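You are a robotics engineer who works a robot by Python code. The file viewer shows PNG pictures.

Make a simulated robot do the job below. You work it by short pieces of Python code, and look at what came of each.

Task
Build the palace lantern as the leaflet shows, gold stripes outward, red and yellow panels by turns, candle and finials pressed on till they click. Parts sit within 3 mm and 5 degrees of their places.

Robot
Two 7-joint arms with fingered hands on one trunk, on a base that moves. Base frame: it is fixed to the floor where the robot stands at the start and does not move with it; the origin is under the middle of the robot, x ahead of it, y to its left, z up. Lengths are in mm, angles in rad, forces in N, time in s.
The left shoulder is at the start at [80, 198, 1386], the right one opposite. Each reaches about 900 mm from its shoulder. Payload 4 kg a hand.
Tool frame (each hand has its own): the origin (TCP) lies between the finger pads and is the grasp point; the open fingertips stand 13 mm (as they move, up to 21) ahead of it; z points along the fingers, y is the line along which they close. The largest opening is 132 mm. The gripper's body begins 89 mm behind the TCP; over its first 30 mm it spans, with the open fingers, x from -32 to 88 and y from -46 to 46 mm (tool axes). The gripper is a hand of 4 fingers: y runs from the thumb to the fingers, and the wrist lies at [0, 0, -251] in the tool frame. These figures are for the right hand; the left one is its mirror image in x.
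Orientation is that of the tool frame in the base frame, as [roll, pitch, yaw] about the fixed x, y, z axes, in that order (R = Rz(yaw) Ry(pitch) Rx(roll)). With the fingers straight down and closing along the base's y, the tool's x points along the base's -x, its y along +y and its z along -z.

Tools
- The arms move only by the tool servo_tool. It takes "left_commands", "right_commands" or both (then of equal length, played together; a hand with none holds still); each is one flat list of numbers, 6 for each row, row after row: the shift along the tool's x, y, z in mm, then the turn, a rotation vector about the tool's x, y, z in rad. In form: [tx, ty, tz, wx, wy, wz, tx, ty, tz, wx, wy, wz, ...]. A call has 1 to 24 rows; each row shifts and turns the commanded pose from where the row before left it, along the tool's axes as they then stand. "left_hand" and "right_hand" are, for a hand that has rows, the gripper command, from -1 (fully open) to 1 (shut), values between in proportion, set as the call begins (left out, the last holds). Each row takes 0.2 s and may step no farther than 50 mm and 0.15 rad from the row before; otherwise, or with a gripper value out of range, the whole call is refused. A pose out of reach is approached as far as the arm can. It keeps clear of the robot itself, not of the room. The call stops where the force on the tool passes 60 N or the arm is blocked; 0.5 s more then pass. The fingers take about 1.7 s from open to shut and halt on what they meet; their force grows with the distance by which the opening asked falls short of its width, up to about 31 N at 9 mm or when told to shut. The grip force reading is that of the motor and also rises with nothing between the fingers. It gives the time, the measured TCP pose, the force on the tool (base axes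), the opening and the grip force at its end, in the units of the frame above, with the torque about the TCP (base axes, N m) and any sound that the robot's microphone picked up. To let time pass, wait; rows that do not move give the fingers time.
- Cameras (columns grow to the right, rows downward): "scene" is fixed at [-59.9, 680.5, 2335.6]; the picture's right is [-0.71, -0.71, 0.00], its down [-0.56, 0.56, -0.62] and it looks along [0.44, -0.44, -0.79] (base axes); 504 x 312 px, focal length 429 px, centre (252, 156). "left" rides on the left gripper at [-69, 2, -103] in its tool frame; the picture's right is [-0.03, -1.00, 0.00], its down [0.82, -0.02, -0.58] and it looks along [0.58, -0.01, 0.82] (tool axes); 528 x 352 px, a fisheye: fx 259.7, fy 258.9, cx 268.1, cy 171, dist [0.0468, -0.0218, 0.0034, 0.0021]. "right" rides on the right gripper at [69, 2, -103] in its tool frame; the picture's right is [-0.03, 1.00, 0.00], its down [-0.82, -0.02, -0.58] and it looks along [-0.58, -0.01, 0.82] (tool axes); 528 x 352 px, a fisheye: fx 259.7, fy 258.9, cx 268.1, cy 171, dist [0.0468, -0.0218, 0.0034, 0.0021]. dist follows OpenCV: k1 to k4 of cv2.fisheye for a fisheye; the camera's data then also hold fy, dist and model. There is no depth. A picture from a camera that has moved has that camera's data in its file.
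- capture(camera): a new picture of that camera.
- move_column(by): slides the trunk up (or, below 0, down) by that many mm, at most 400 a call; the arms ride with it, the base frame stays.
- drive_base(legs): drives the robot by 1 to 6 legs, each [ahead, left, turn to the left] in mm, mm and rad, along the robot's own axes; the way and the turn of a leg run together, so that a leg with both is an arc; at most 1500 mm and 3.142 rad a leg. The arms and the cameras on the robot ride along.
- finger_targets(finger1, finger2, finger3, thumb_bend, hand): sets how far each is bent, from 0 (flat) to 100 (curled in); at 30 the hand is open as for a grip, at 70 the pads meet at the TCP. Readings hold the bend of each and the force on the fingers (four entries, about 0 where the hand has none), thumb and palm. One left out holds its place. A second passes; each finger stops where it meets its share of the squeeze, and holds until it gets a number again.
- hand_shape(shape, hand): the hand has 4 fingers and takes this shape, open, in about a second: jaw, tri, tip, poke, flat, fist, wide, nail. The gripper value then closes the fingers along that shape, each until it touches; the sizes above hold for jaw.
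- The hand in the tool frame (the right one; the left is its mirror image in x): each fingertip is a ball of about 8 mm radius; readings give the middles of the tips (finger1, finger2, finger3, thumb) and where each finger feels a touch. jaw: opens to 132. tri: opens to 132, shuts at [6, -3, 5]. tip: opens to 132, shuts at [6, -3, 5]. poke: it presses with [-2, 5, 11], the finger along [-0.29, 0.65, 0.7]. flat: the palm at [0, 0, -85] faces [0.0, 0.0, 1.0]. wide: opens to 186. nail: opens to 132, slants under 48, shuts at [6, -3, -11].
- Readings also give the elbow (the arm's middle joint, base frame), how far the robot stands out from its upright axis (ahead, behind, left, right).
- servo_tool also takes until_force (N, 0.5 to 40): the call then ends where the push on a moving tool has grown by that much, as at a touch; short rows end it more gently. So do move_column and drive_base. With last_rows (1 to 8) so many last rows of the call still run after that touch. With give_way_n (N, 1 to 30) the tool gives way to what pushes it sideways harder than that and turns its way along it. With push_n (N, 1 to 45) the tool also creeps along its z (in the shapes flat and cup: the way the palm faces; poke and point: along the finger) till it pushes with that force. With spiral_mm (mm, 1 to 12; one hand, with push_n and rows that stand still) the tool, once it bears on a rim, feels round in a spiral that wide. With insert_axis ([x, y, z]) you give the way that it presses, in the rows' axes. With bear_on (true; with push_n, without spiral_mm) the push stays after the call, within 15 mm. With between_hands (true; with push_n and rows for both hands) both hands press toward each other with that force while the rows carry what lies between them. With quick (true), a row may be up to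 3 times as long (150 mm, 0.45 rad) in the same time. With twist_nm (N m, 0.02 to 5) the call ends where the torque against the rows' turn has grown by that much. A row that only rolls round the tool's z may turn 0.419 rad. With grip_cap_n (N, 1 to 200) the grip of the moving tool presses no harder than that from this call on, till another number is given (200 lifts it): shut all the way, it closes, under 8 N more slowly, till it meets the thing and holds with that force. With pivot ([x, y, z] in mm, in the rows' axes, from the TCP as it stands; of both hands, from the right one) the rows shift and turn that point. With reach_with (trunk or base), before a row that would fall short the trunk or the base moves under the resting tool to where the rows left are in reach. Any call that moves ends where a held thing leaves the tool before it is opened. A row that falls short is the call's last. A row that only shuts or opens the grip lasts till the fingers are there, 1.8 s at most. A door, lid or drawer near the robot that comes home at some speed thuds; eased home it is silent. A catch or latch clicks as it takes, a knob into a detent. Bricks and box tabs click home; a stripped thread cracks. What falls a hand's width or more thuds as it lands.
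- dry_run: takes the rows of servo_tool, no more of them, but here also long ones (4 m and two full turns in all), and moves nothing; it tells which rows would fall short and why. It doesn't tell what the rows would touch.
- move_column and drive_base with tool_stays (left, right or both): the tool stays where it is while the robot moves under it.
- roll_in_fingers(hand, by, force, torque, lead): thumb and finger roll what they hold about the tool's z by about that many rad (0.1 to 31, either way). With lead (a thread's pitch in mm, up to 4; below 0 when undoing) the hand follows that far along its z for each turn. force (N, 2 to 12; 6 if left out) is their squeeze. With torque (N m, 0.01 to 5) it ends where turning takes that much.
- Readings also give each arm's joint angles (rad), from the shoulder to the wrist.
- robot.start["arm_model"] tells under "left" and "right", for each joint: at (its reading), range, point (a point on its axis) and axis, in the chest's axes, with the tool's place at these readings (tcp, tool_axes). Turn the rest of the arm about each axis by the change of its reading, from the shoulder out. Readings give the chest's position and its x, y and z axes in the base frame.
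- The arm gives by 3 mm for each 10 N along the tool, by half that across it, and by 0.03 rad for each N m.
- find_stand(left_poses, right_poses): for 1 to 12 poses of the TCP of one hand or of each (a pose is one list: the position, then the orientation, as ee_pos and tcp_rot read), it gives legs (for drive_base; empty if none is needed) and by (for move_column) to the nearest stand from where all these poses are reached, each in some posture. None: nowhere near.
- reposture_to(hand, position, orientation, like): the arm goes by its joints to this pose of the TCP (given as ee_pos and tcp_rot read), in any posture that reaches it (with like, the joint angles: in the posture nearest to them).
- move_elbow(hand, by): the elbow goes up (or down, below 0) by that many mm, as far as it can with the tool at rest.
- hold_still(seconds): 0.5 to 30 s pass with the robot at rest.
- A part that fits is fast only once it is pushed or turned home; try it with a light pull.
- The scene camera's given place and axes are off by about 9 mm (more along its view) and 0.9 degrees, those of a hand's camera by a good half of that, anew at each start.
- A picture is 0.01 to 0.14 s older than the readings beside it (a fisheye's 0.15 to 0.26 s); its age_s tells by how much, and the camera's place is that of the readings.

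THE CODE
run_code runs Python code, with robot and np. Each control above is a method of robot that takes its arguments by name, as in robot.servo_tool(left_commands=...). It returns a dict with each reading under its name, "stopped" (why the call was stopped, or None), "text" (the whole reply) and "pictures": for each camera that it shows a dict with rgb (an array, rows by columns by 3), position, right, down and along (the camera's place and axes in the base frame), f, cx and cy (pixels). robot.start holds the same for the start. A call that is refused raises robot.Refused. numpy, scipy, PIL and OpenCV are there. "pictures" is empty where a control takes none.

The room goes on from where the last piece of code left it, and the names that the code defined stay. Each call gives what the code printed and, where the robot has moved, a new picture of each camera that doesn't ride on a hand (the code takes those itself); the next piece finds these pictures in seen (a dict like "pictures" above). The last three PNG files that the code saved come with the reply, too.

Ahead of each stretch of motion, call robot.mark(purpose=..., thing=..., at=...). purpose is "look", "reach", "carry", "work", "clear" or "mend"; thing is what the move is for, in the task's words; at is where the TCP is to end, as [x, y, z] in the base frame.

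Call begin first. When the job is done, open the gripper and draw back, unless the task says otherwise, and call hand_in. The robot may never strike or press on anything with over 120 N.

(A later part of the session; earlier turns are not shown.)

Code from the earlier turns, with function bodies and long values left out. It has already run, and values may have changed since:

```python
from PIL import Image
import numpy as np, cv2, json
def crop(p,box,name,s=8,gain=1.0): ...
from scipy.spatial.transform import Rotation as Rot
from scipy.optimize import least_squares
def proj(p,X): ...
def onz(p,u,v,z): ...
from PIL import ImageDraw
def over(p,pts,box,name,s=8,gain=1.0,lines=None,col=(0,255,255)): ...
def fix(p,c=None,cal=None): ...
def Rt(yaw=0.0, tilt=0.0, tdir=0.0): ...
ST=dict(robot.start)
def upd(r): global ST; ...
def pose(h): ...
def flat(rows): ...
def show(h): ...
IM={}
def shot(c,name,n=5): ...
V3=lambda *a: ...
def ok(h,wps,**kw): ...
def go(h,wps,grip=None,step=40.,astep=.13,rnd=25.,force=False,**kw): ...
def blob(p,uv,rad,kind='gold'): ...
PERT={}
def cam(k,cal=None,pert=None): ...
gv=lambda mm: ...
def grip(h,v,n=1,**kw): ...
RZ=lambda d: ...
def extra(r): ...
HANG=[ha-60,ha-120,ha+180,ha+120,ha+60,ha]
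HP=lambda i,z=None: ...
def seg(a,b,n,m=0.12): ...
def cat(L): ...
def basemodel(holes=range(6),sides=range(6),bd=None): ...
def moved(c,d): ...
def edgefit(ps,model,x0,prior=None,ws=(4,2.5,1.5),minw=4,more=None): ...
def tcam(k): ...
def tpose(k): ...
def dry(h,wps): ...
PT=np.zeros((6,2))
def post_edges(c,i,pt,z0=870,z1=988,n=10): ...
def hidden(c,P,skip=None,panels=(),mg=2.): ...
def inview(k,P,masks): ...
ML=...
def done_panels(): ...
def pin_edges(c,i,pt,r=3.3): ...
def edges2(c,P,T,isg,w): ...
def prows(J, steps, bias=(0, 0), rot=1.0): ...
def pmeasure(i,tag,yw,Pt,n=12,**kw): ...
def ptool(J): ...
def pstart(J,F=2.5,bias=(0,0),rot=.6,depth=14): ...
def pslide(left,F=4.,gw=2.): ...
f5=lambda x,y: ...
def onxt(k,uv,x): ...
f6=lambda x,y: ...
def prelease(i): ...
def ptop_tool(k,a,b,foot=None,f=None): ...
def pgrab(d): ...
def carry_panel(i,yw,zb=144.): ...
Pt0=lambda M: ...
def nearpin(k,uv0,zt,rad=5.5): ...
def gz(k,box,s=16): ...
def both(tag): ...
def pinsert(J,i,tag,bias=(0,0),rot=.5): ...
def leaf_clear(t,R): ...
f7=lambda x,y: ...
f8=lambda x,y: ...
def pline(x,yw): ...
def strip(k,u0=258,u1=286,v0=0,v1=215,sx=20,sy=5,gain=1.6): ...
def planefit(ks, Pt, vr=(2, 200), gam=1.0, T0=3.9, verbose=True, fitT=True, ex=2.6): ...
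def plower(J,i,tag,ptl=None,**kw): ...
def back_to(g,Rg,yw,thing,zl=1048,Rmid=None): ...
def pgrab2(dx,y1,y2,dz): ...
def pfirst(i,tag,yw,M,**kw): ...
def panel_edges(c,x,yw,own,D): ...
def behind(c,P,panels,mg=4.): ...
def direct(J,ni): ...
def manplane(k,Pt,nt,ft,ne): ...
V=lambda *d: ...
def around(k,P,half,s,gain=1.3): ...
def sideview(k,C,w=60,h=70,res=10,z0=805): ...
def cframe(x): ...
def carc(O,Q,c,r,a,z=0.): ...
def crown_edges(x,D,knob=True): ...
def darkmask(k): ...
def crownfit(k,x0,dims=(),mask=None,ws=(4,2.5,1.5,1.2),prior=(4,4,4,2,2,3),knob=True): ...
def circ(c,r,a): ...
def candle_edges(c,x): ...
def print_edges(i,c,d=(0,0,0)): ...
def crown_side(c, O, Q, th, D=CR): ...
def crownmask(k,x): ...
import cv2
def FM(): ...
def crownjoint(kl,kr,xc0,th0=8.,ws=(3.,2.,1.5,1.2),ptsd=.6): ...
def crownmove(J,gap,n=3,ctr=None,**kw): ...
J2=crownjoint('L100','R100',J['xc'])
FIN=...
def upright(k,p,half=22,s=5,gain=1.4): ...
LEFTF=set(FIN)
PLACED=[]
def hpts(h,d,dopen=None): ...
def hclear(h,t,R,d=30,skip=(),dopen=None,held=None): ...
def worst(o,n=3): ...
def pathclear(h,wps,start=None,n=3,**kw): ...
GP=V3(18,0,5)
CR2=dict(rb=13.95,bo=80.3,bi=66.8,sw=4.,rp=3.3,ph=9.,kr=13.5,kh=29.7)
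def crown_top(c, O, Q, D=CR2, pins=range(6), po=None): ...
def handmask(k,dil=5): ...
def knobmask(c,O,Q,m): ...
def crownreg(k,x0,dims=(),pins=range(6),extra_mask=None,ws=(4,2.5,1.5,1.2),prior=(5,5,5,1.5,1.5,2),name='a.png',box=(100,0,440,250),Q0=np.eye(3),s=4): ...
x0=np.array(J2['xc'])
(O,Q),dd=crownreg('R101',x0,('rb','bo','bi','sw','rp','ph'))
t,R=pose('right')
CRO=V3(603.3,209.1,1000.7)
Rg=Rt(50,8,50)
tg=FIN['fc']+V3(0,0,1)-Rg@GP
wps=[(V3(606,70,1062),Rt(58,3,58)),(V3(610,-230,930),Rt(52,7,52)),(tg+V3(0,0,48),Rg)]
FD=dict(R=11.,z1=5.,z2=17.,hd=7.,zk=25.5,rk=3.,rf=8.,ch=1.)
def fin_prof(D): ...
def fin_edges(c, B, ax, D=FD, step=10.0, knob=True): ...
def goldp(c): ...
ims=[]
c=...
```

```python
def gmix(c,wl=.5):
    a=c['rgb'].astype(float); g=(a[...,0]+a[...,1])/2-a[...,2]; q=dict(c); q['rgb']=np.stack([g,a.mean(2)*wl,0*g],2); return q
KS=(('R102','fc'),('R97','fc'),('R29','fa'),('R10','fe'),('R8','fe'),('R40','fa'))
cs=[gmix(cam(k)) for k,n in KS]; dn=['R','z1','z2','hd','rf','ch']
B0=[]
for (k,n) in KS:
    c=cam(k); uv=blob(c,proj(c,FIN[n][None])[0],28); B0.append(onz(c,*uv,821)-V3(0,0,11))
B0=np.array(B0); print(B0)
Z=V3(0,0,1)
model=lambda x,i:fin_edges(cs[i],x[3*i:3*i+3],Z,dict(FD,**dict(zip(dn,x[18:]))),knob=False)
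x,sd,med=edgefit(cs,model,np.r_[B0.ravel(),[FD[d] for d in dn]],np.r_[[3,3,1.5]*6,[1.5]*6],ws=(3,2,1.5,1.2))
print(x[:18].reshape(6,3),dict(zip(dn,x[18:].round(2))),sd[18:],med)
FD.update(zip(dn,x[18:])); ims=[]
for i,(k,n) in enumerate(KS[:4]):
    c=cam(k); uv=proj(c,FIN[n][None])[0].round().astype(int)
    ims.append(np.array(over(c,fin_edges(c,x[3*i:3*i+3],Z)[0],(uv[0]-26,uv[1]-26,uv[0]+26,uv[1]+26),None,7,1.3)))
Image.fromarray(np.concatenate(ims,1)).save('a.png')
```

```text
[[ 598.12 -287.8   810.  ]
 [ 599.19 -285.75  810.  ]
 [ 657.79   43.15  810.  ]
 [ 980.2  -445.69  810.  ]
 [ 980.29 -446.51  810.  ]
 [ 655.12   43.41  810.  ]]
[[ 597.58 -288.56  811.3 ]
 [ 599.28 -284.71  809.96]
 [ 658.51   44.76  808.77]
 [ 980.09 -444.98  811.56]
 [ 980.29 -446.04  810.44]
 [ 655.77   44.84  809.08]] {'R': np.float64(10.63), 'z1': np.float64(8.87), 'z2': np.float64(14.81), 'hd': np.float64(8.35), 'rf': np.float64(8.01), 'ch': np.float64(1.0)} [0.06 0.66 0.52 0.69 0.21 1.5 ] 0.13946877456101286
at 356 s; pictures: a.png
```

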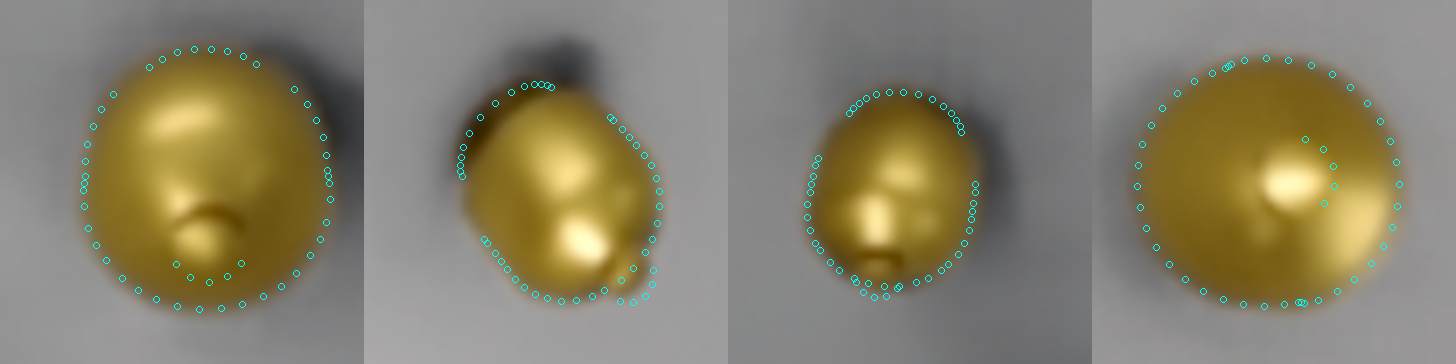

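```python
def ball_edges(c,p,r,back,step=15.):
    v=p-c['position']; v/=np.linalg.norm(v); b=back-(back@v)*v; b/=np.linalg.norm(b); e=np.cross(v,b); a=np.radians(np.arange(-90,91,step))
    n=-np.cos(a)[:,None]*b+np.sin(a)[:,None]*e; return p+r*n,np.cross(v,n)
def tipfit(k,name='a.png',r0=8.):
    c=tcam(k); h=IM[k]['cam']; tp=np.array(IM[k]['st'][h+'_fingertips']); sg=np.sign(tp); d=np.abs(tp[:,1]).mean()
    def model(x,j): return cat([ball_edges(c,V3(18*s[0]+x[0],s[1]*(d+x[3])+x[1]+x[5]*s[0],5+x[2]),x[4],V3(0,s[1]*11.5,-18)) for s in sg])
    x,sd,med=edgefit([c],model,np.array([1.,0,0,0,r0,0]),np.array([3,3,3,2,1.,1]),ws=(4,2.5,1.5)); print(k,'tips dx dy dz dd r skew',x,sd,med)
    if name: over(c,model(x,0)[0],(170,50,370,210),name,5,1.4)
    return x
xt=tipfit('R102')
def finfit(k,B0,axt,D=None,pri=(4,4,4),zpri=None,name='b.png',mask=None,free=(),tiltsd=None):
    # finial in the tool frame; axt = upright in the tool frame
    c=gmix(tcam(k)); D=FD if D is None else D; P=fin_edges(c,B0,axt,D,knob=False)[0]; u=np.clip(proj(c,P).round().astype(int),0,[527,351]); vis=np.ones(len(P),bool) if mask is None else mask[u[:,1],u[:,0]]==0
    model=lambda x,j:tuple(a[vis] for a in fin_edges(c,x[:3],axt,D,knob=False))
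    more=None if zpri is None else (lambda x:np.array([((x[:3]-B0)@axt)/zpri]))
    x,sd,med=edgefit([c],model,B0,np.array(pri,float),ws=(4,2.5,1.5,1.2),more=more)
    uv=proj(c,(x+12*axt)[None])[0].round().astype(int)
    if name: over(tcam(k),fin_edges(c,x,axt,D)[0][np.r_[vis,[True]*5]],(uv[0]-45,uv[1]-40,uv[0]+45,uv[1]+40),name,8,1.3)
    print(k,'foot in tool',x,'sd',sd,'med',round(med,2)); return x
def finlocate(k,n,name='b.png'):
    c=cam(k); t,R=tpose(k); uv=proj(c,FIN[n][None])[0]; rad=int(16*260/np.linalg.norm(FIN[n]-c['position']))+6; uv=blob(c,uv,rad); B=onz(c,*uv,821.5)-V3(0,0,11)
    Bt=finfit(k,R.T@(B-t),R[2],zpri=1.5,name=name); print('world',t+R@Bt); return Bt,R[2]
Bt,up=finlocate('R102','fc')
```

```text
R102 tips dx dy dz dd r skew [ 2.   -0.48 -1.18 -0.11  7.41 -0.09] [0.22 0.08 0.43 0.13 0.08 0.08] 0.22732047989173254
R102 foot in tool [25.87  1.69 62.1 ] sd [0.19 0.06 0.61] med 0.11
world [ 597.53 -288.59  811.41]
at 356 s; pictures: a.png, b.png
```

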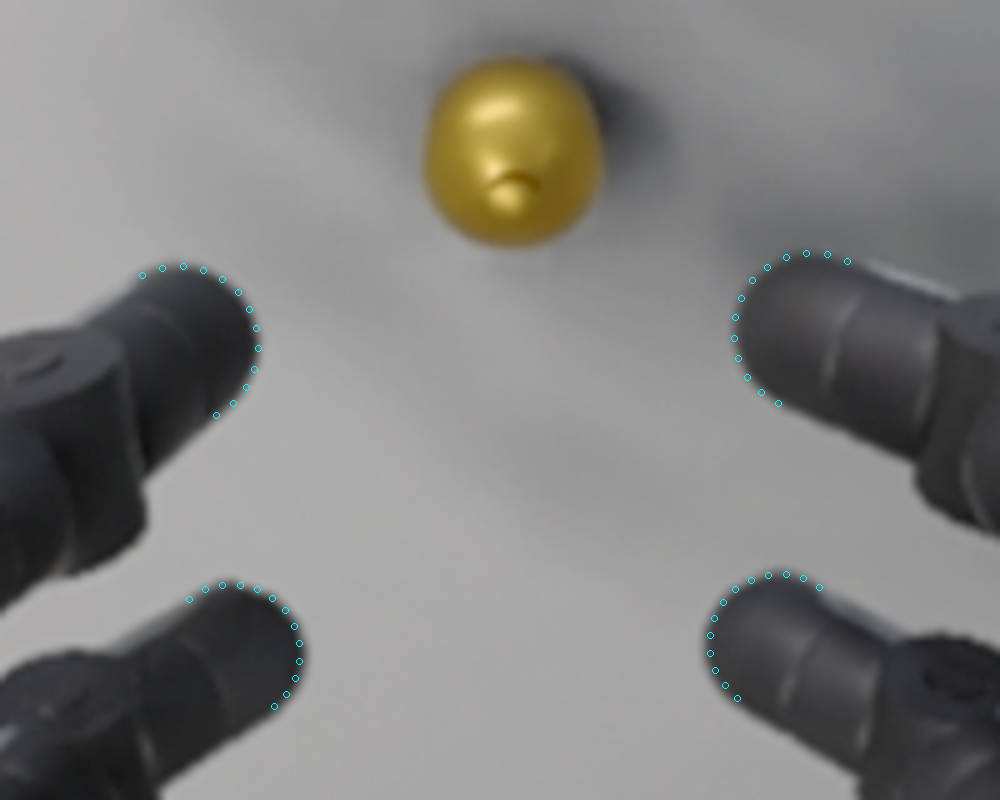

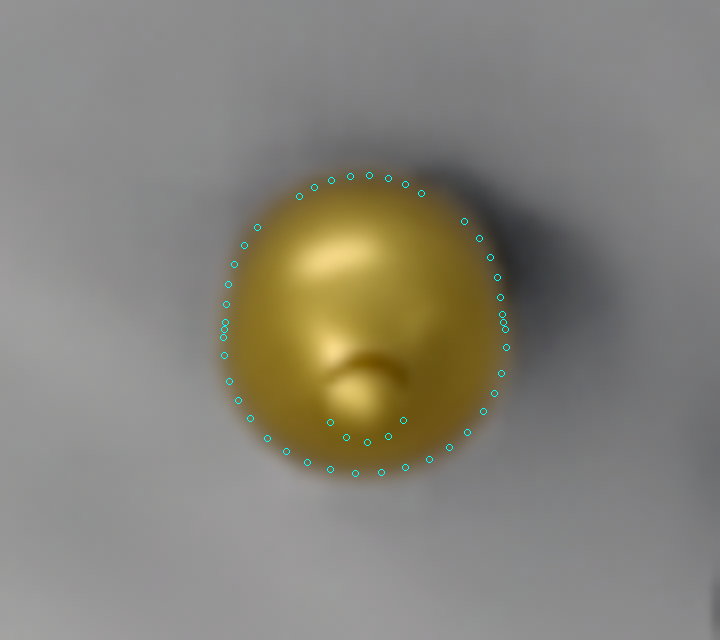

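```python
PP={'right':V3(19.7,-.5,4.3),'left':V3(-18,0,5)}
def toolmove(h,d,w=(1,),rot=(0,0,0),still=1,**kw):
    w=np.array(w,float)/np.sum(w); rows=[np.r_[np.array(d)*f,np.array(rot)*f] for f in w]+[np.zeros(6)]*still
    r=upd(robot.servo_tool(**{h+'_commands':flat(np.array(rows))},**kw)); extra(r); show(h); return r
d=Bt+12*up-PP['right']; print(d)
toolmove('right',d,(2,3,3,2,1))
shot('right','R103'); Bt2=finfit('R103',Bt-d,up,zpri=1.,mask=handmask('R103',1)); print('pinch error',Bt2+12*up-PP['right']); crop(cam('R103'),(130,30,400,230),'a.png',4,1.3)
```

```text
[ 4.54  2.14 45.91]
right pos [ 610.6 -273.5  831.4] rot [-3.136, 0.139, -2.269] F [-0.5, -0.2, 0.4] T [0.01, -0.01, -0.03] open 43.2 grip 0.1 q [0.243, -0.581, 0.843, 1.353, 2.665, 1.868, -0.058] chest z 1396.7 t 357.0
R103 foot in tool [23.36 -0.37 15.66] sd [0.2  0.06 0.41] med 0.22
pinch error [ 2.03  0.09 -0.53]
at 357 s; pictures: scene, b.png, a.png
```

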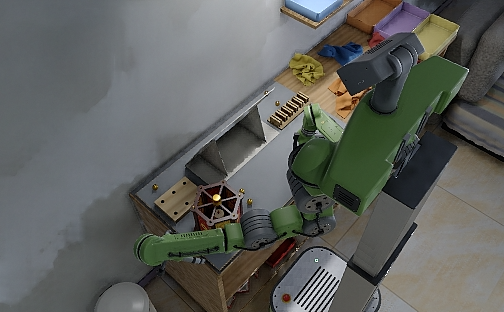

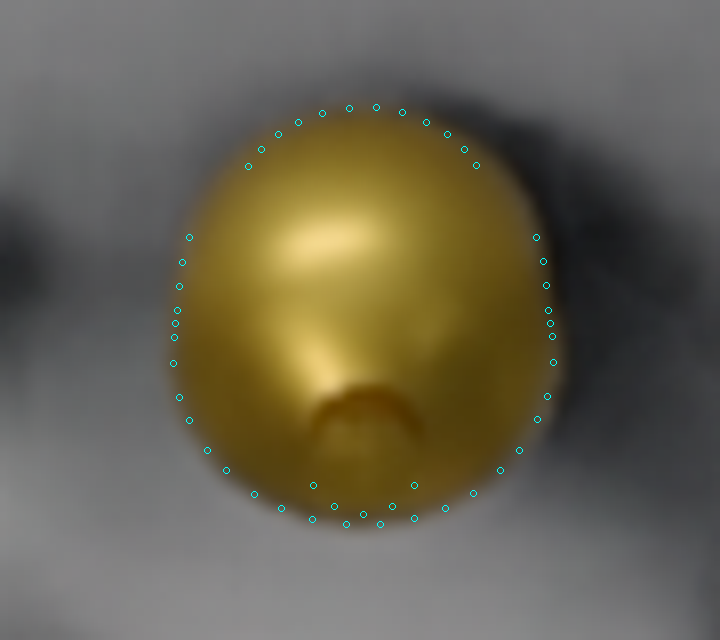

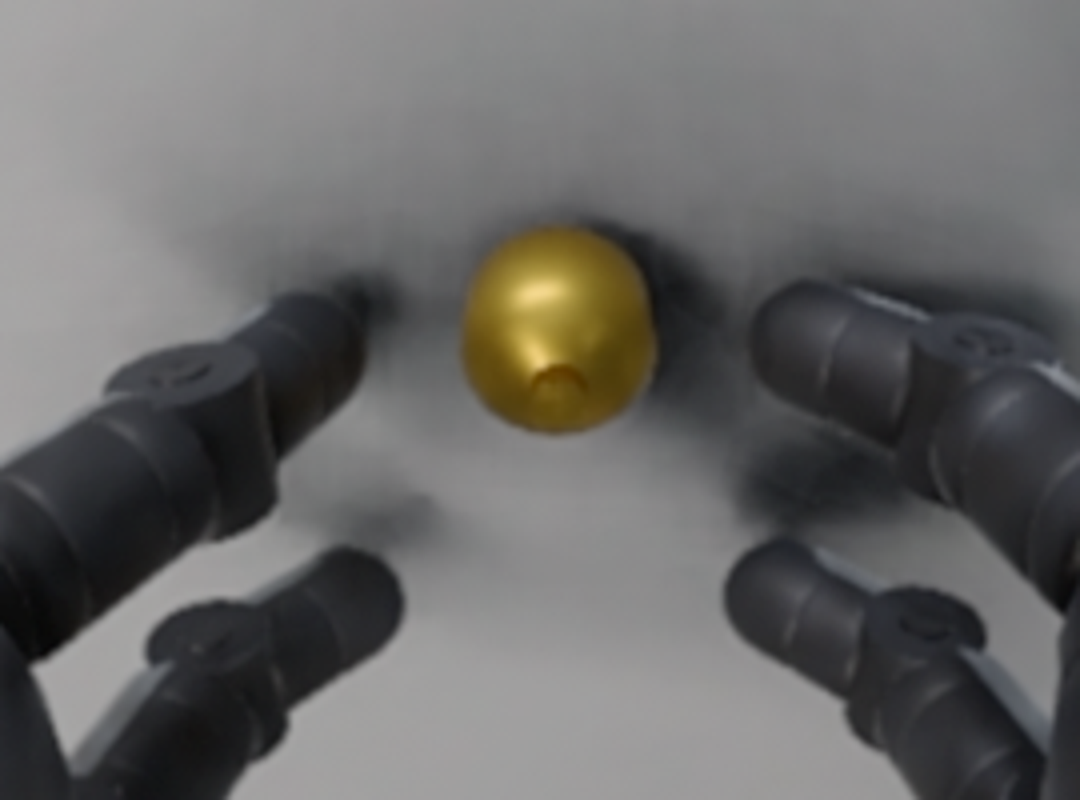

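```python
rows=np.array([[2.,0,0,0,0,0]]+[[0.]*6]*5)
r=upd(robot.servo_tool(right_commands=flat(rows),right_hand=1.,grip_cap_n=15)); extra(r); show('right'); print(ST['right_fingertips'],ST['right_finger forces'],r.get('right_touch'),ST['right_bend'])
shot('right','R104'); crop(cam('R104'),(130,30,400,230),'a.png',4,1.3)
```

```text
{'left_mean force': [-0.06, 0.01, -0.16], 'right_mean force': [0.23, 0.16, -0.19]} []
right pos [ 610.3 -274.7  829.4] rot [-3.137, 0.141, -2.268] F [0.3, 0.9, 0.1] T [0.02, -0.01, -0.01] open 17.3 grip 0.2 q [0.246, -0.585, 0.843, 1.356, 2.667, 1.864, -0.061] chest z 1396.6 t 358.6
[[17.0, 18.0, 4.4], [-18.1, 13.1, 5.2], [-18.2, -12.5, 5.0], [17.9, -18.9, 5.7]] [0.2, 0.0, 0.0, 0.0, 0.1, 0.0] None [64.0, 67.0, 68.0, 64.0]
at 359 s; pictures: scene, a.png
```

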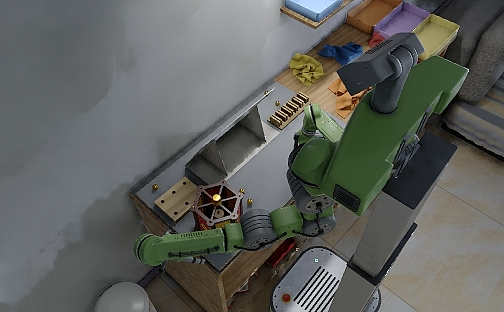

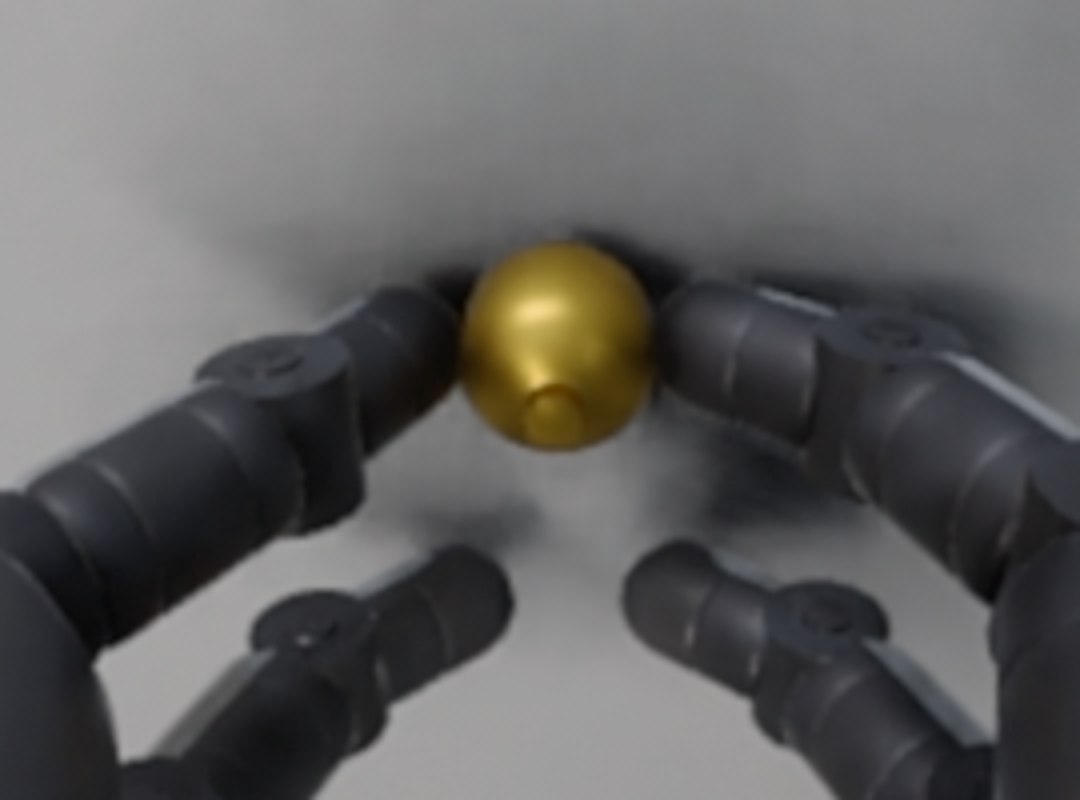

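```python
r=grip('right',1.,1); print(ST['right_bend'])
shot('right','R105'); crop(cam('R105'),(130,30,400,230),'a.png',4,1.3)
```

```text
{'left_mean force': [-0.01, 0.17, 0.29], 'right_mean force': [0.28, 0.06, 0.09]} []
right pos [ 610.4 -274.7  829.4] rot [-3.137, 0.141, -2.268] F [-0.2, -0.4, -0.2] T [0.01, -0.01, -0.03] open 11.1 grip 11.7 q [0.246, -0.585, 0.843, 1.356, 2.667, 1.864, -0.061] chest z 1396.7 t 359.3
 tips [[18.3, 18.7, 4.8], [-17.3, 7.1, 6.3], [-17.9, -5.9, 6.5], [17.4, -17.7, 6.2]] [0.3, 0.1, 0.0, 0.1, 0.3, 0.0] {'right_touch': [[17.6, 11.0, 4.2], None, None, [19.5, -10.6, 4.8]]}
[64.0, 70.0, 71.0, 64.0]
at 359 s; pictures: scene, a.png
```

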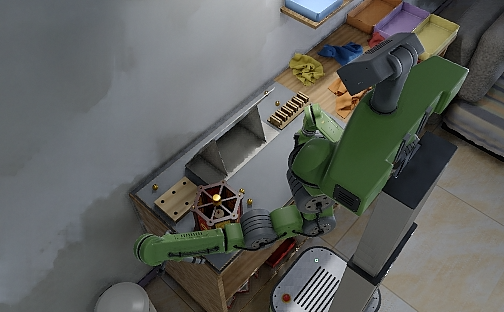

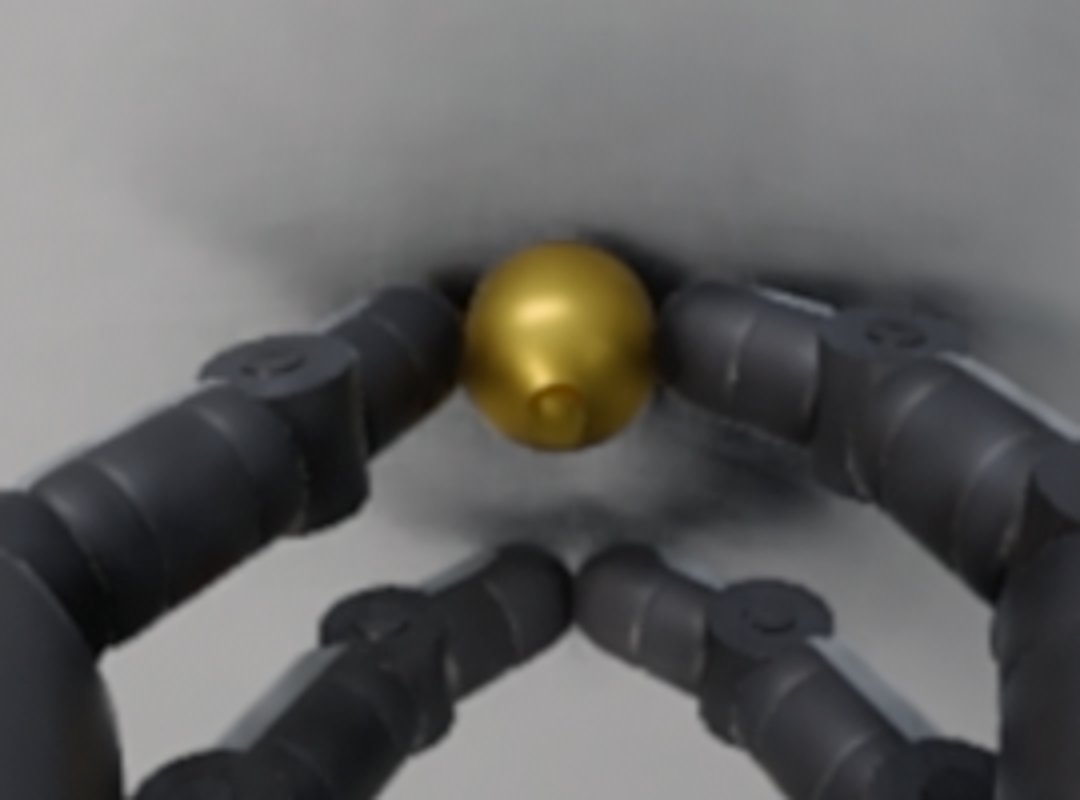

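```python
print(r['text'])
ims=[]
for k in('R103','R104','R105'):
    a=(255*(IM[k]['rgb']/255.)**(1/1.8)).astype(np.uint8); ims.append(np.array(Image.fromarray(a).crop((232,75,308,155)).resize((456,480),Image.BICUBIC)))
Image.fromarray(np.concatenate(ims,1)).save('a.png')
Bt3=finfit('R105',Bt2-V3(2,0,0),up,zpri=1.,mask=handmask('R105',0))
```

```text
clock: 359.3
left_ee_pos: [549.3, 401.5, 1004.9]
left_tcp_rot: [3.138, -0.522, -1.255]
left_force: [0.7, 0.2, 0.5]
left_mean force: [-0.01, 0.17, 0.29]
left_torque: [-0.01, 0.02, 0.0]
left_opening: 132.1
left_finger_force: 0.0
left_shape: jaw
left_bend: [30.0, 30.0, 30.0, 30.0]
left_finger forces: [0.0, 0.0, 0.1, 0.0, 0.0, 0.0]
left_fingertips: [[-18.2, 73.8, 5.7], [18.2, 74.1, 6.2], [17.8, -73.8, 5.2], [-17.4, -74.0, 5.0]]
left_joint angles: [0.92, -0.162, 1.415, 0.476, 2.372, 2.772, -1.759]
left_elbow: [344.9, 263.2, 1212.5]
right_ee_pos: [610.4, -274.7, 829.4]
right_tcp_rot: [-3.137, 0.141, -2.268]
right_force: [-0.2, -0.4, -0.2]
right_mean force: [0.28, 0.06, 0.09]
right_torque: [0.01, -0.01, -0.03]
right_opening: 11.1
right_finger_force: 11.7
right_shape: tri
right_bend: [64.0, 70.0, 71.0, 64.0]
right_finger forces: [0.3, 0.1, 0.0, 0.1, 0.3, 0.0]
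right_fingertips: [[18.3, 18.7, 4.8], [-17.3, 7.1, 6.3], [-17.9, -5.9, 6.5], [17.4, -17.7, 6.2]]
right_touch: [[17.6, 11.0, 4.2], -, -, [19.5, -10.6, 4.8]]
right_joint angles: [0.246, -0.585, 0.843, 1.356, 2.667, 1.864, -0.061]
right_elbow: [283.2, -249.6, 1100.0]
right joints allow a turn about the tool's z of: [3.142, -2.967]
trunk travel left (down, up): [-808.0, 32.0]
robot x, y, heading: [197.5, -65.2, 0.08]
stands out: [471.0, 275.0, 616.0, 329.0]
chest position: [204.5, -62.2, 1396.7]
chest axes: [[0.9967, 0.0809, -0.0012], [-0.0809, 0.9967, -0.0007], [0.0012, 0.0008, 1.0]]
R105 foot in tool [21.49 -0.1  15.03] sd [0.23 0.11 0.47] med 0.18
at 359 s; pictures: a.png, b.png
```

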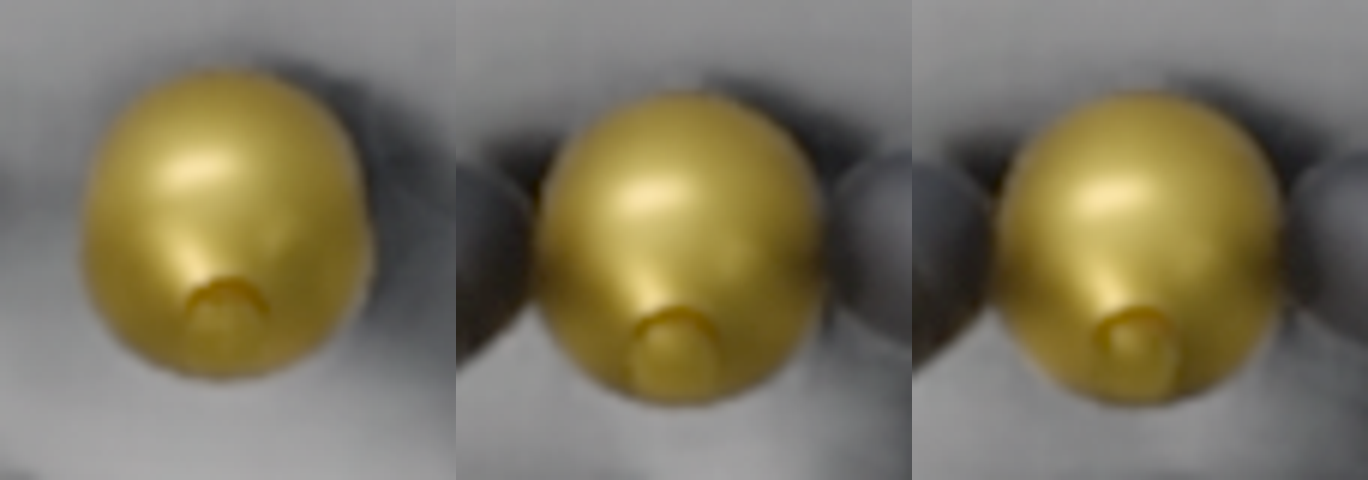

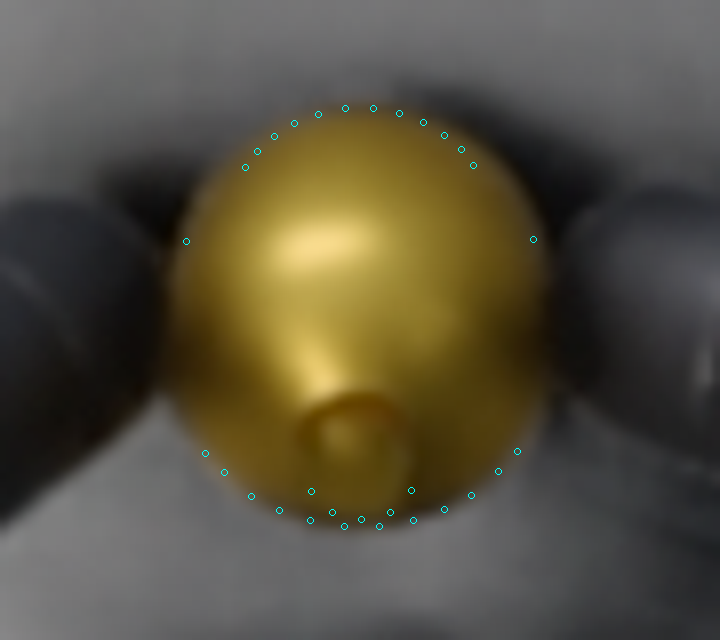

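```python
r=robot.capture(camera='right'); print({k:v for k,v in r.items() if k.startswith('right') or k=='clock'}); print(r['text'][:1500])
```

```text
{}
taken
at 359 s; pictures: none, as the robot has not moved
```

```python
r=grip('right',1.,2); print(ST['right_bend'])
```

```text
{'left_mean force': [0.02, -0.04, 0.32], 'right_mean force': [0.32, 0.11, -0.16]} []
right pos [ 610.4 -274.7  829.4] rot [-3.137, 0.141, -2.268] F [-0.1, 0.2, -0.4] T [0.01, 0.06, -0.01] open 10.4 grip 15.2 q [0.246, -0.585, 0.843, 1.356, 2.667, 1.864, -0.061] chest z 1396.7 t 359.9
 tips [[17.8, 16.0, 4.2], [-17.2, 5.6, 3.6], [-18.1, -3.6, 5.2], [17.9, -14.2, 5.6]] [12.6, 0.1, 0.0, 0.1, 12.1, 0.0] {'right_touch': [[18.0, 9.9, 2.6], None, None, [18.8, -10.1, 2.3]]}
[66.0, 71.0, 72.0, 65.0]
at 360 s; pictures: scene
```

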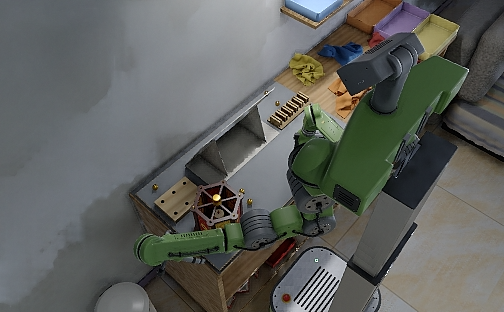

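```python
shot('right','R106'); Bh=finfit('R106',Bt3,up,zpri=1.,mask=handmask('R106',0))
def hover(i,Bh,Rg,yaw_add,gap): 
    R=RZ(yaw_add)@Rg; return HP(i,1012.5+gap)+V3(.3,0,0)-R@Bh,R
t,R=pose('right'); th_,Rh=hover(5,Bh,R,8,14)
wps=[(t+V3(0,0,50),R),(V3(650,-60,1000),RZ(4)@R),(V3(680,110,th_[2]+18),Rh),(th_+V3(0,0,8),Rh),(th_,Rh)]
print(ok('right',wps,rnd=50),pathclear('right',wps,d=16,skip=('fc',),held=Bh+12*up,n=5))
```

```text
R106 foot in tool [21.28  0.22 13.91] sd [0.24 0.16 0.51] med 0.22
True [('counter', 0), ('p5', 9), ('lantern', 21), ('p0', 30), ('knob', 44)]
at 360 s; pictures: scene, b.png
```

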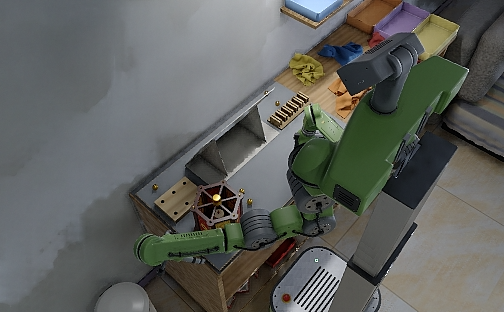

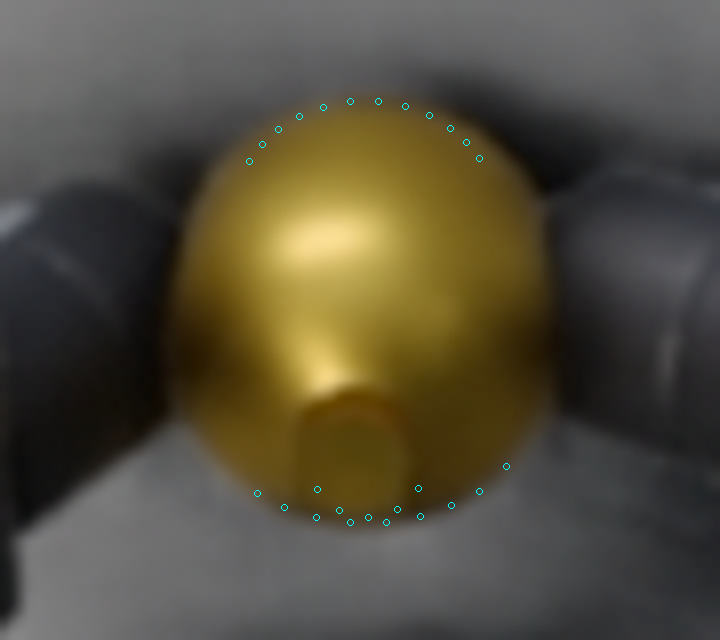

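```python
wps=[(t+V3(0,0,50),R),(V3(650,-70,1010),RZ(4)@R),(V3(680,100,th_[2]+20),Rh),(th_+V3(0,0,10),Rh),(th_,Rh)]
print(pathclear('right',wps,d=16,skip=('fc',),held=Bh+12*up,n=5))
robot.mark(purpose='carry',thing='finial',at=[float(v) for v in (th_-V3(0,0,26)).round()])
go('right',wps,rnd=50); print(ST['right_fingertips'],ST['right_finger forces']); LEFTF.discard('fc')
shot('right','R107'); shot('left','L107')
crop(cam('L107'),(160,180,360,320),'a.png',6,1.8); crop(cam('R107'),(100,0,440,250),'b.png',4,1.4)
```

```text
[('counter', 0), ('p5', 9), ('lantern', 21), ('p0', 32), ('knob', 44)]
right pos [ 696.9  229.3 1045.1] rot [-3.14, 0.138, -2.131] F [0.0, -0.4, -0.2] T [-0.03, -0.01, -0.01] open 10.3 grip 15.1 q [-0.792, 0.759, 0.443, 0.646, 2.435, 2.114, 0.714] chest z 1395.6 t 363.9
 err [-1.56  0.38  1.84] [-0.06  0.24 -0.13]
[[17.8, 16.0, 4.2], [-17.2, 5.6, 3.6], [-18.1, -3.6, 5.2], [17.9, -14.2, 5.6]] [12.3, 0.1, 0.1, 0.1, 12.5, 0.1]
at 364 s; pictures: scene, a.png, b.png
```

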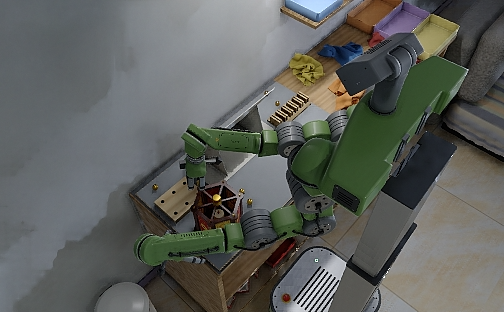

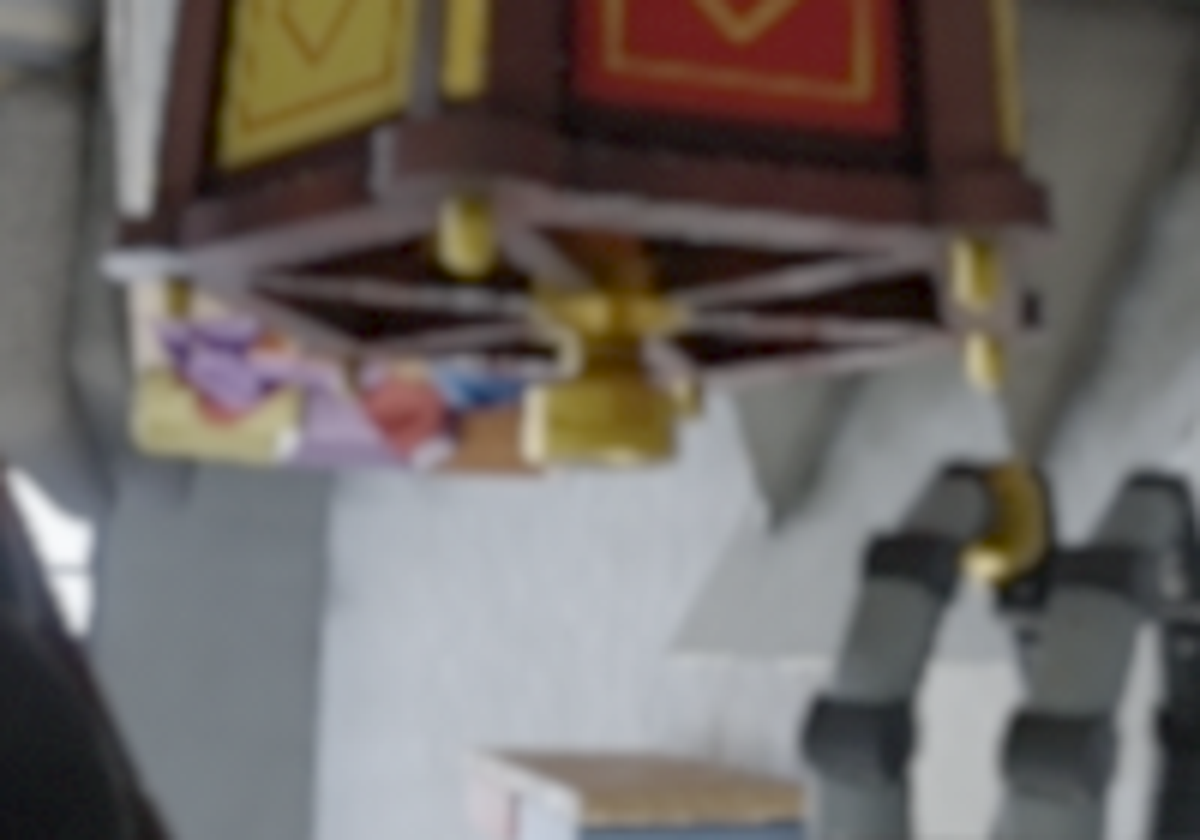

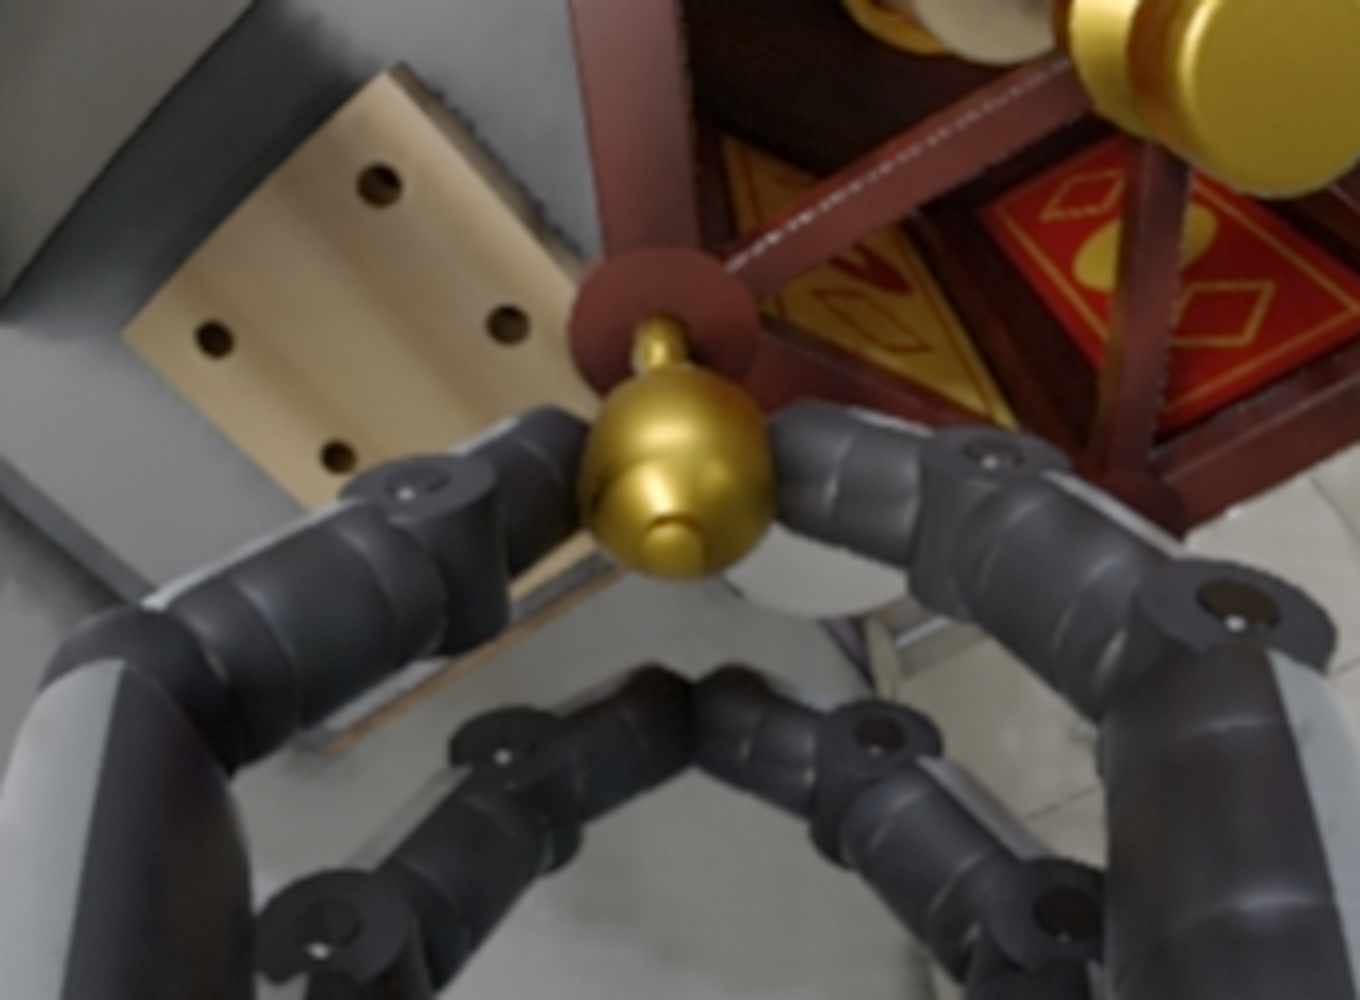

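```python
hd=np.radians(-117.5); CRQ=np.array([[np.cos(hd),np.sin(hd),0],[np.sin(hd),-np.cos(hd),0],[0,0,-1.]]).T
KOF=[int(round(((-117.5-HANG[i])%360)/60))%6 for i in range(6)]
print([(CRO+CRQ@V3(85*np.cos(np.radians(60*KOF[i])),85*np.sin(np.radians(60*KOF[i])),0)-HP(i,1000.7)).round(1) for i in range(6)])
def finmask(c,B,ax,m,dil=3):
    uv=proj(c,fin_edges(c,B,ax)[0]); f=np.zeros_like(m); cv2.fillConvexPoly(f,cv2.convexHull(uv.round().astype(np.int32)),1); return m|cv2.dilate(f,np.ones((2*dil+1,)*2,np.uint8))
def lanreg(k,Bh=None,axh=None,name='a.png',box=(100,0,440,250),s=4):
    PERT.pop(k,None); t,R=tpose(k); c=tcam(k); m=np.zeros((352,528),np.uint8)
    if Bh is not None: m=finmask(c,Bh,R[2] if axh is None else axh,m)
    for i in PLACED: m=finmask(c,R.T@(HP(i,1000.7)-t),R[2],m,6)
    (O,Q),_=crownreg(k,np.r_[R.T@(CRO-t),0,0,0],pins=[KOF[i] for i in range(6) if i not in PLACED],extra_mask=m,Q0=R.T@CRQ,prior=(3,3,2,.4,.4,.6),name=name,box=box,s=s,ws=(5,3,2,1.5,1.2))
    return O,Q
pin_t=lambda O,Q,i,z=11.8:O+Q@V3(85*np.cos(np.radians(60*KOF[i])),85*np.sin(np.radians(60*KOF[i])),-z)
O,Q=lanreg('R107',Bh); upt=-Q[:,2]; print(upt,up)
Bh=finfit('R107',Bh,upt,zpri=1.,mask=handmask('R107',0))
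dd=Bh-pin_t(O,Q,5); print('foot - pin top (tool)',dd,'gap',dd@upt,'lateral',dd-(dd@upt)*upt)
t,R=tpose('R107'); print('pin by readings',t+R@pin_t(O,Q,5),HP(5))
```

```text
[array([0.3, 0. , 0. ]), array([0.3, 0. , 0. ]), array([0.3, 0. , 0. ]), array([0.3, 0. , 0. ]), array([0.3, 0. , 0. ]), array([0.3, 0. , 0. ])]
R107 crown [72.31 67.14 34.87 -0.23 -0.1  -0.  ] sd [0.14 0.13 0.32 0.21 0.23 0.11] n 69 med 0.21 {}
[-0.14 -0.01 -0.99] [-0.14 -0.   -0.99]
R107 foot in tool [22.09 -0.19 12.07] sd [0.29 0.15 0.57] med 0.15
foot - pin top (tool) [ -0.73   2.62 -18.03] gap 17.946413797437792 lateral [ 1.69  2.72 -0.25]
pin by readings [ 689.27  211.27 1012.18] [687.91 212.78 840.66]
at 364 s; pictures: a.png, b.png
```

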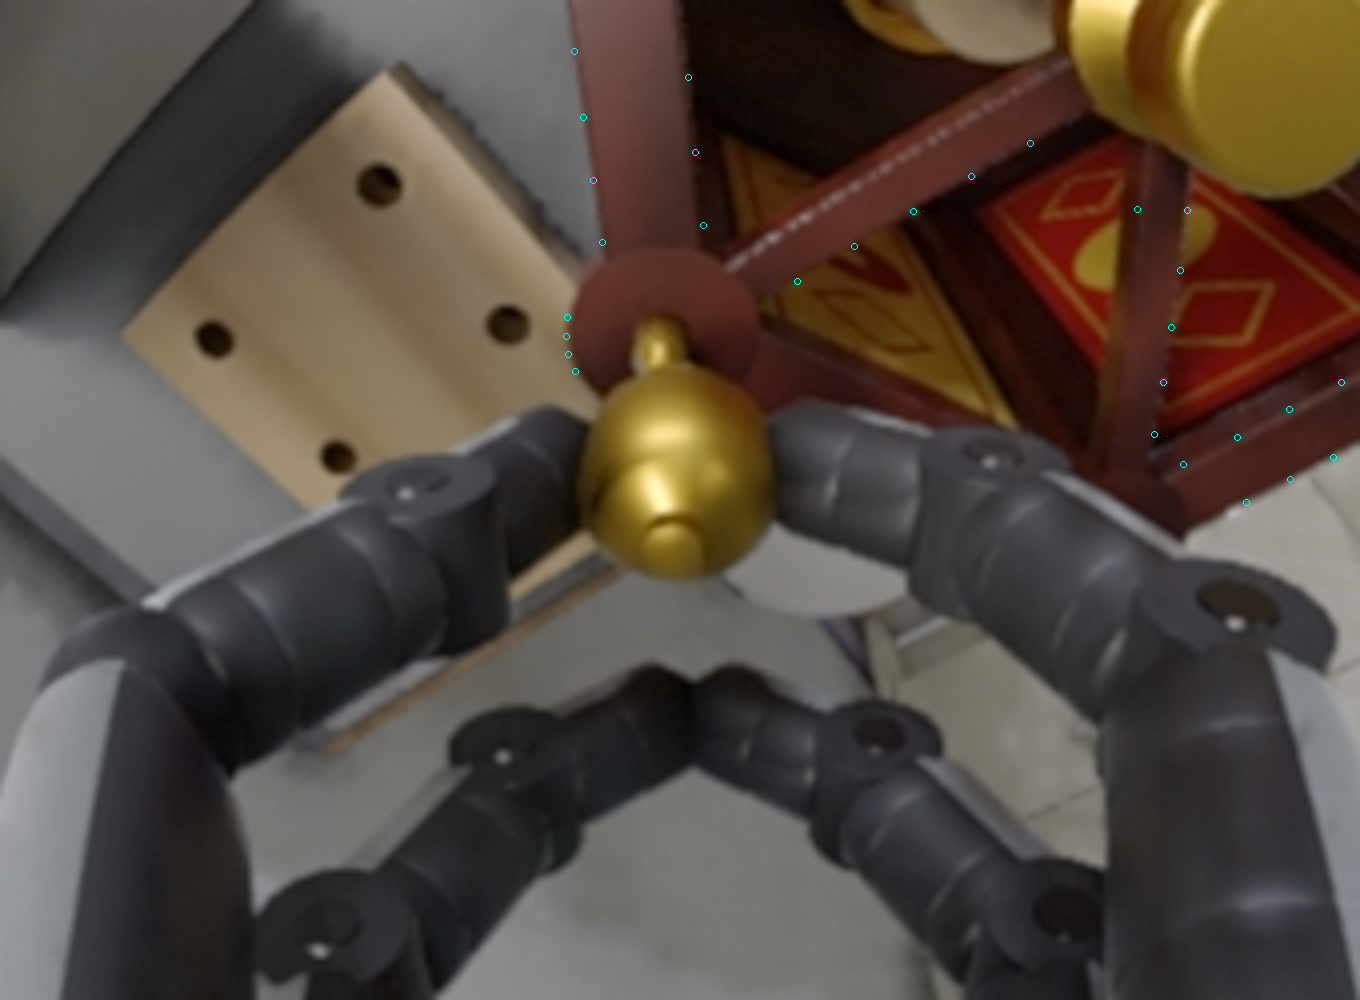

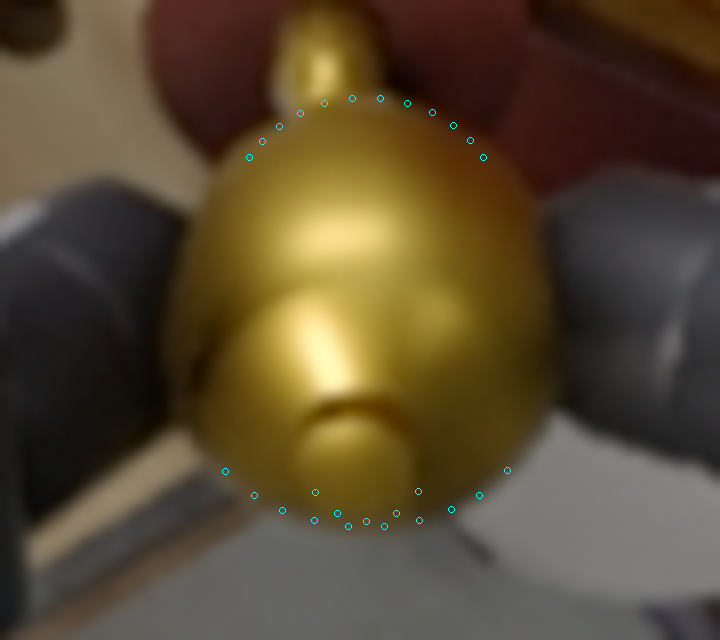

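```python
def leftreg(k,prev,ws=(3,2,1.5,1.2),hide=None,name=None):
    a,b=cam(prev),fix(IM[k]); PERT[k]=PERT[prev].copy()
    if np.linalg.norm(np.array(IM[k]['position'])-np.array(IM[prev]['position']))<4:   # arm at rest: start from the same place
        PERT[k]=np.zeros(6); b=cam(k); ax=lambda c:np.array([c['right'],c['down'],c['along']]).T
        PERT[k]=np.r_[a['position']-b['position'],Rot.from_matrix(ax(a)@ax(b).T).as_rotvec()]
    c=cam(k); parts=[('base',None,basemodel((),range(6)))]+[('post',i,post_edges(c,i,PT*0)) for i in range(6)]+[('crown',None,crown_side(c,CRO,CRQ,8.))]
    P=[];T=[];G=[]
    for i in range(6):
        if i not in PLACED:
            p,t_=pin_edges(c,i,PT*0+np.array([.3,0]),r=3.0); parts.append(('pin',i,(p[p[:,2]>1002],t_[p[:,2]>1002])))
    for n,i,(p,t_) in parts:
        a=inview(k,p,ML)
        if n in('base','post'): a&=~hidden(c,p,i,done_panels())&~behind(c,p,done_panels())
        if hide is not None: a&=~hide(proj(c,p))
        P.append(p[a]);T.append(t_[a]);G.append(np.full(a.sum(),n=='pin'))
    P,T,G=map(np.concatenate,(P,T,G)); x=np.zeros(6)
    for w in ws:
        e=edges2(moved(c,x),P,T,G,w); sc=max(1.,w/1.3)
        def f(x):
            r=((proj(moved(c,x),P)-e[0])*e[1]).sum(1)*(e[2]>3)*np.minimum(1,e[2]/12)/.3; f.m=np.median(np.abs(r))*.3
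            return np.r_[np.sign(r)*np.sqrt(np.log1p((r/(1.5*sc))**2))*1.5*sc*.7,x/np.array([1.5]*3+[3.]*3)]
        x=least_squares(f,x,max_nfev=12).x
    f(x); PERT[k]=PERT[k]+np.r_[x[:3],x[3:]/1000]; print(k,'d',x,'med',round(f.m,2))
    if name: over(cam(k),P,(160,140,360,290),name,6,1.8)
def toolw(O,Q): R=CRQ@Q.T; return CRO-R@O,R
def sidepic(k,p,pts,name,half=28,s=14,gain=1.7):
    c=cam(k); im=upright(k,p,half,s,gain); d=ImageDraw.Draw(im); v=p-c['position']; D=np.linalg.norm(v); v/=D; e=np.cross(v,[0,0,1.]); e/=np.linalg.norm(e); u=np.cross(e,v)
    for q in pts:
        w=q-c['position']; w=w*D/(w@v); x,y=(w@e+half)*s,(half-w@u)*s; d.ellipse([x-3,y-3,x+3,y+3],outline=(0,255,255))
    if name: im.save(name)
    return im
leftreg('L107','L100',name='a.png')
Bh=V3(21.2,.1,14.2); tw,Rw=toolw(O,Q); c=cam('L107'); Bw=tw+Rw@Bh; print(Bw,HP(5,1012.5))
pts=np.r_[fin_edges(c,Bw,V3(0,0,1))[0],pin_edges(c,5,PT*0+np.array([.3,0]),r=3.)[0],ball_edges(c,tw+Rw@V3(19.7,15.5,4),7.5,Rw@V3(0,11.5,-18))[0]]
sidepic('L107',HP(5,1025),pts,'b.png')
```

```text
L107 d [-0.46  0.19 -3.61 -8.31 -3.52 -0.44] med 0.35
[ 685.4   213.95 1028.45] [ 687.91  212.78 1012.5 ]
at 364 s; pictures: a.png, b.png
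```

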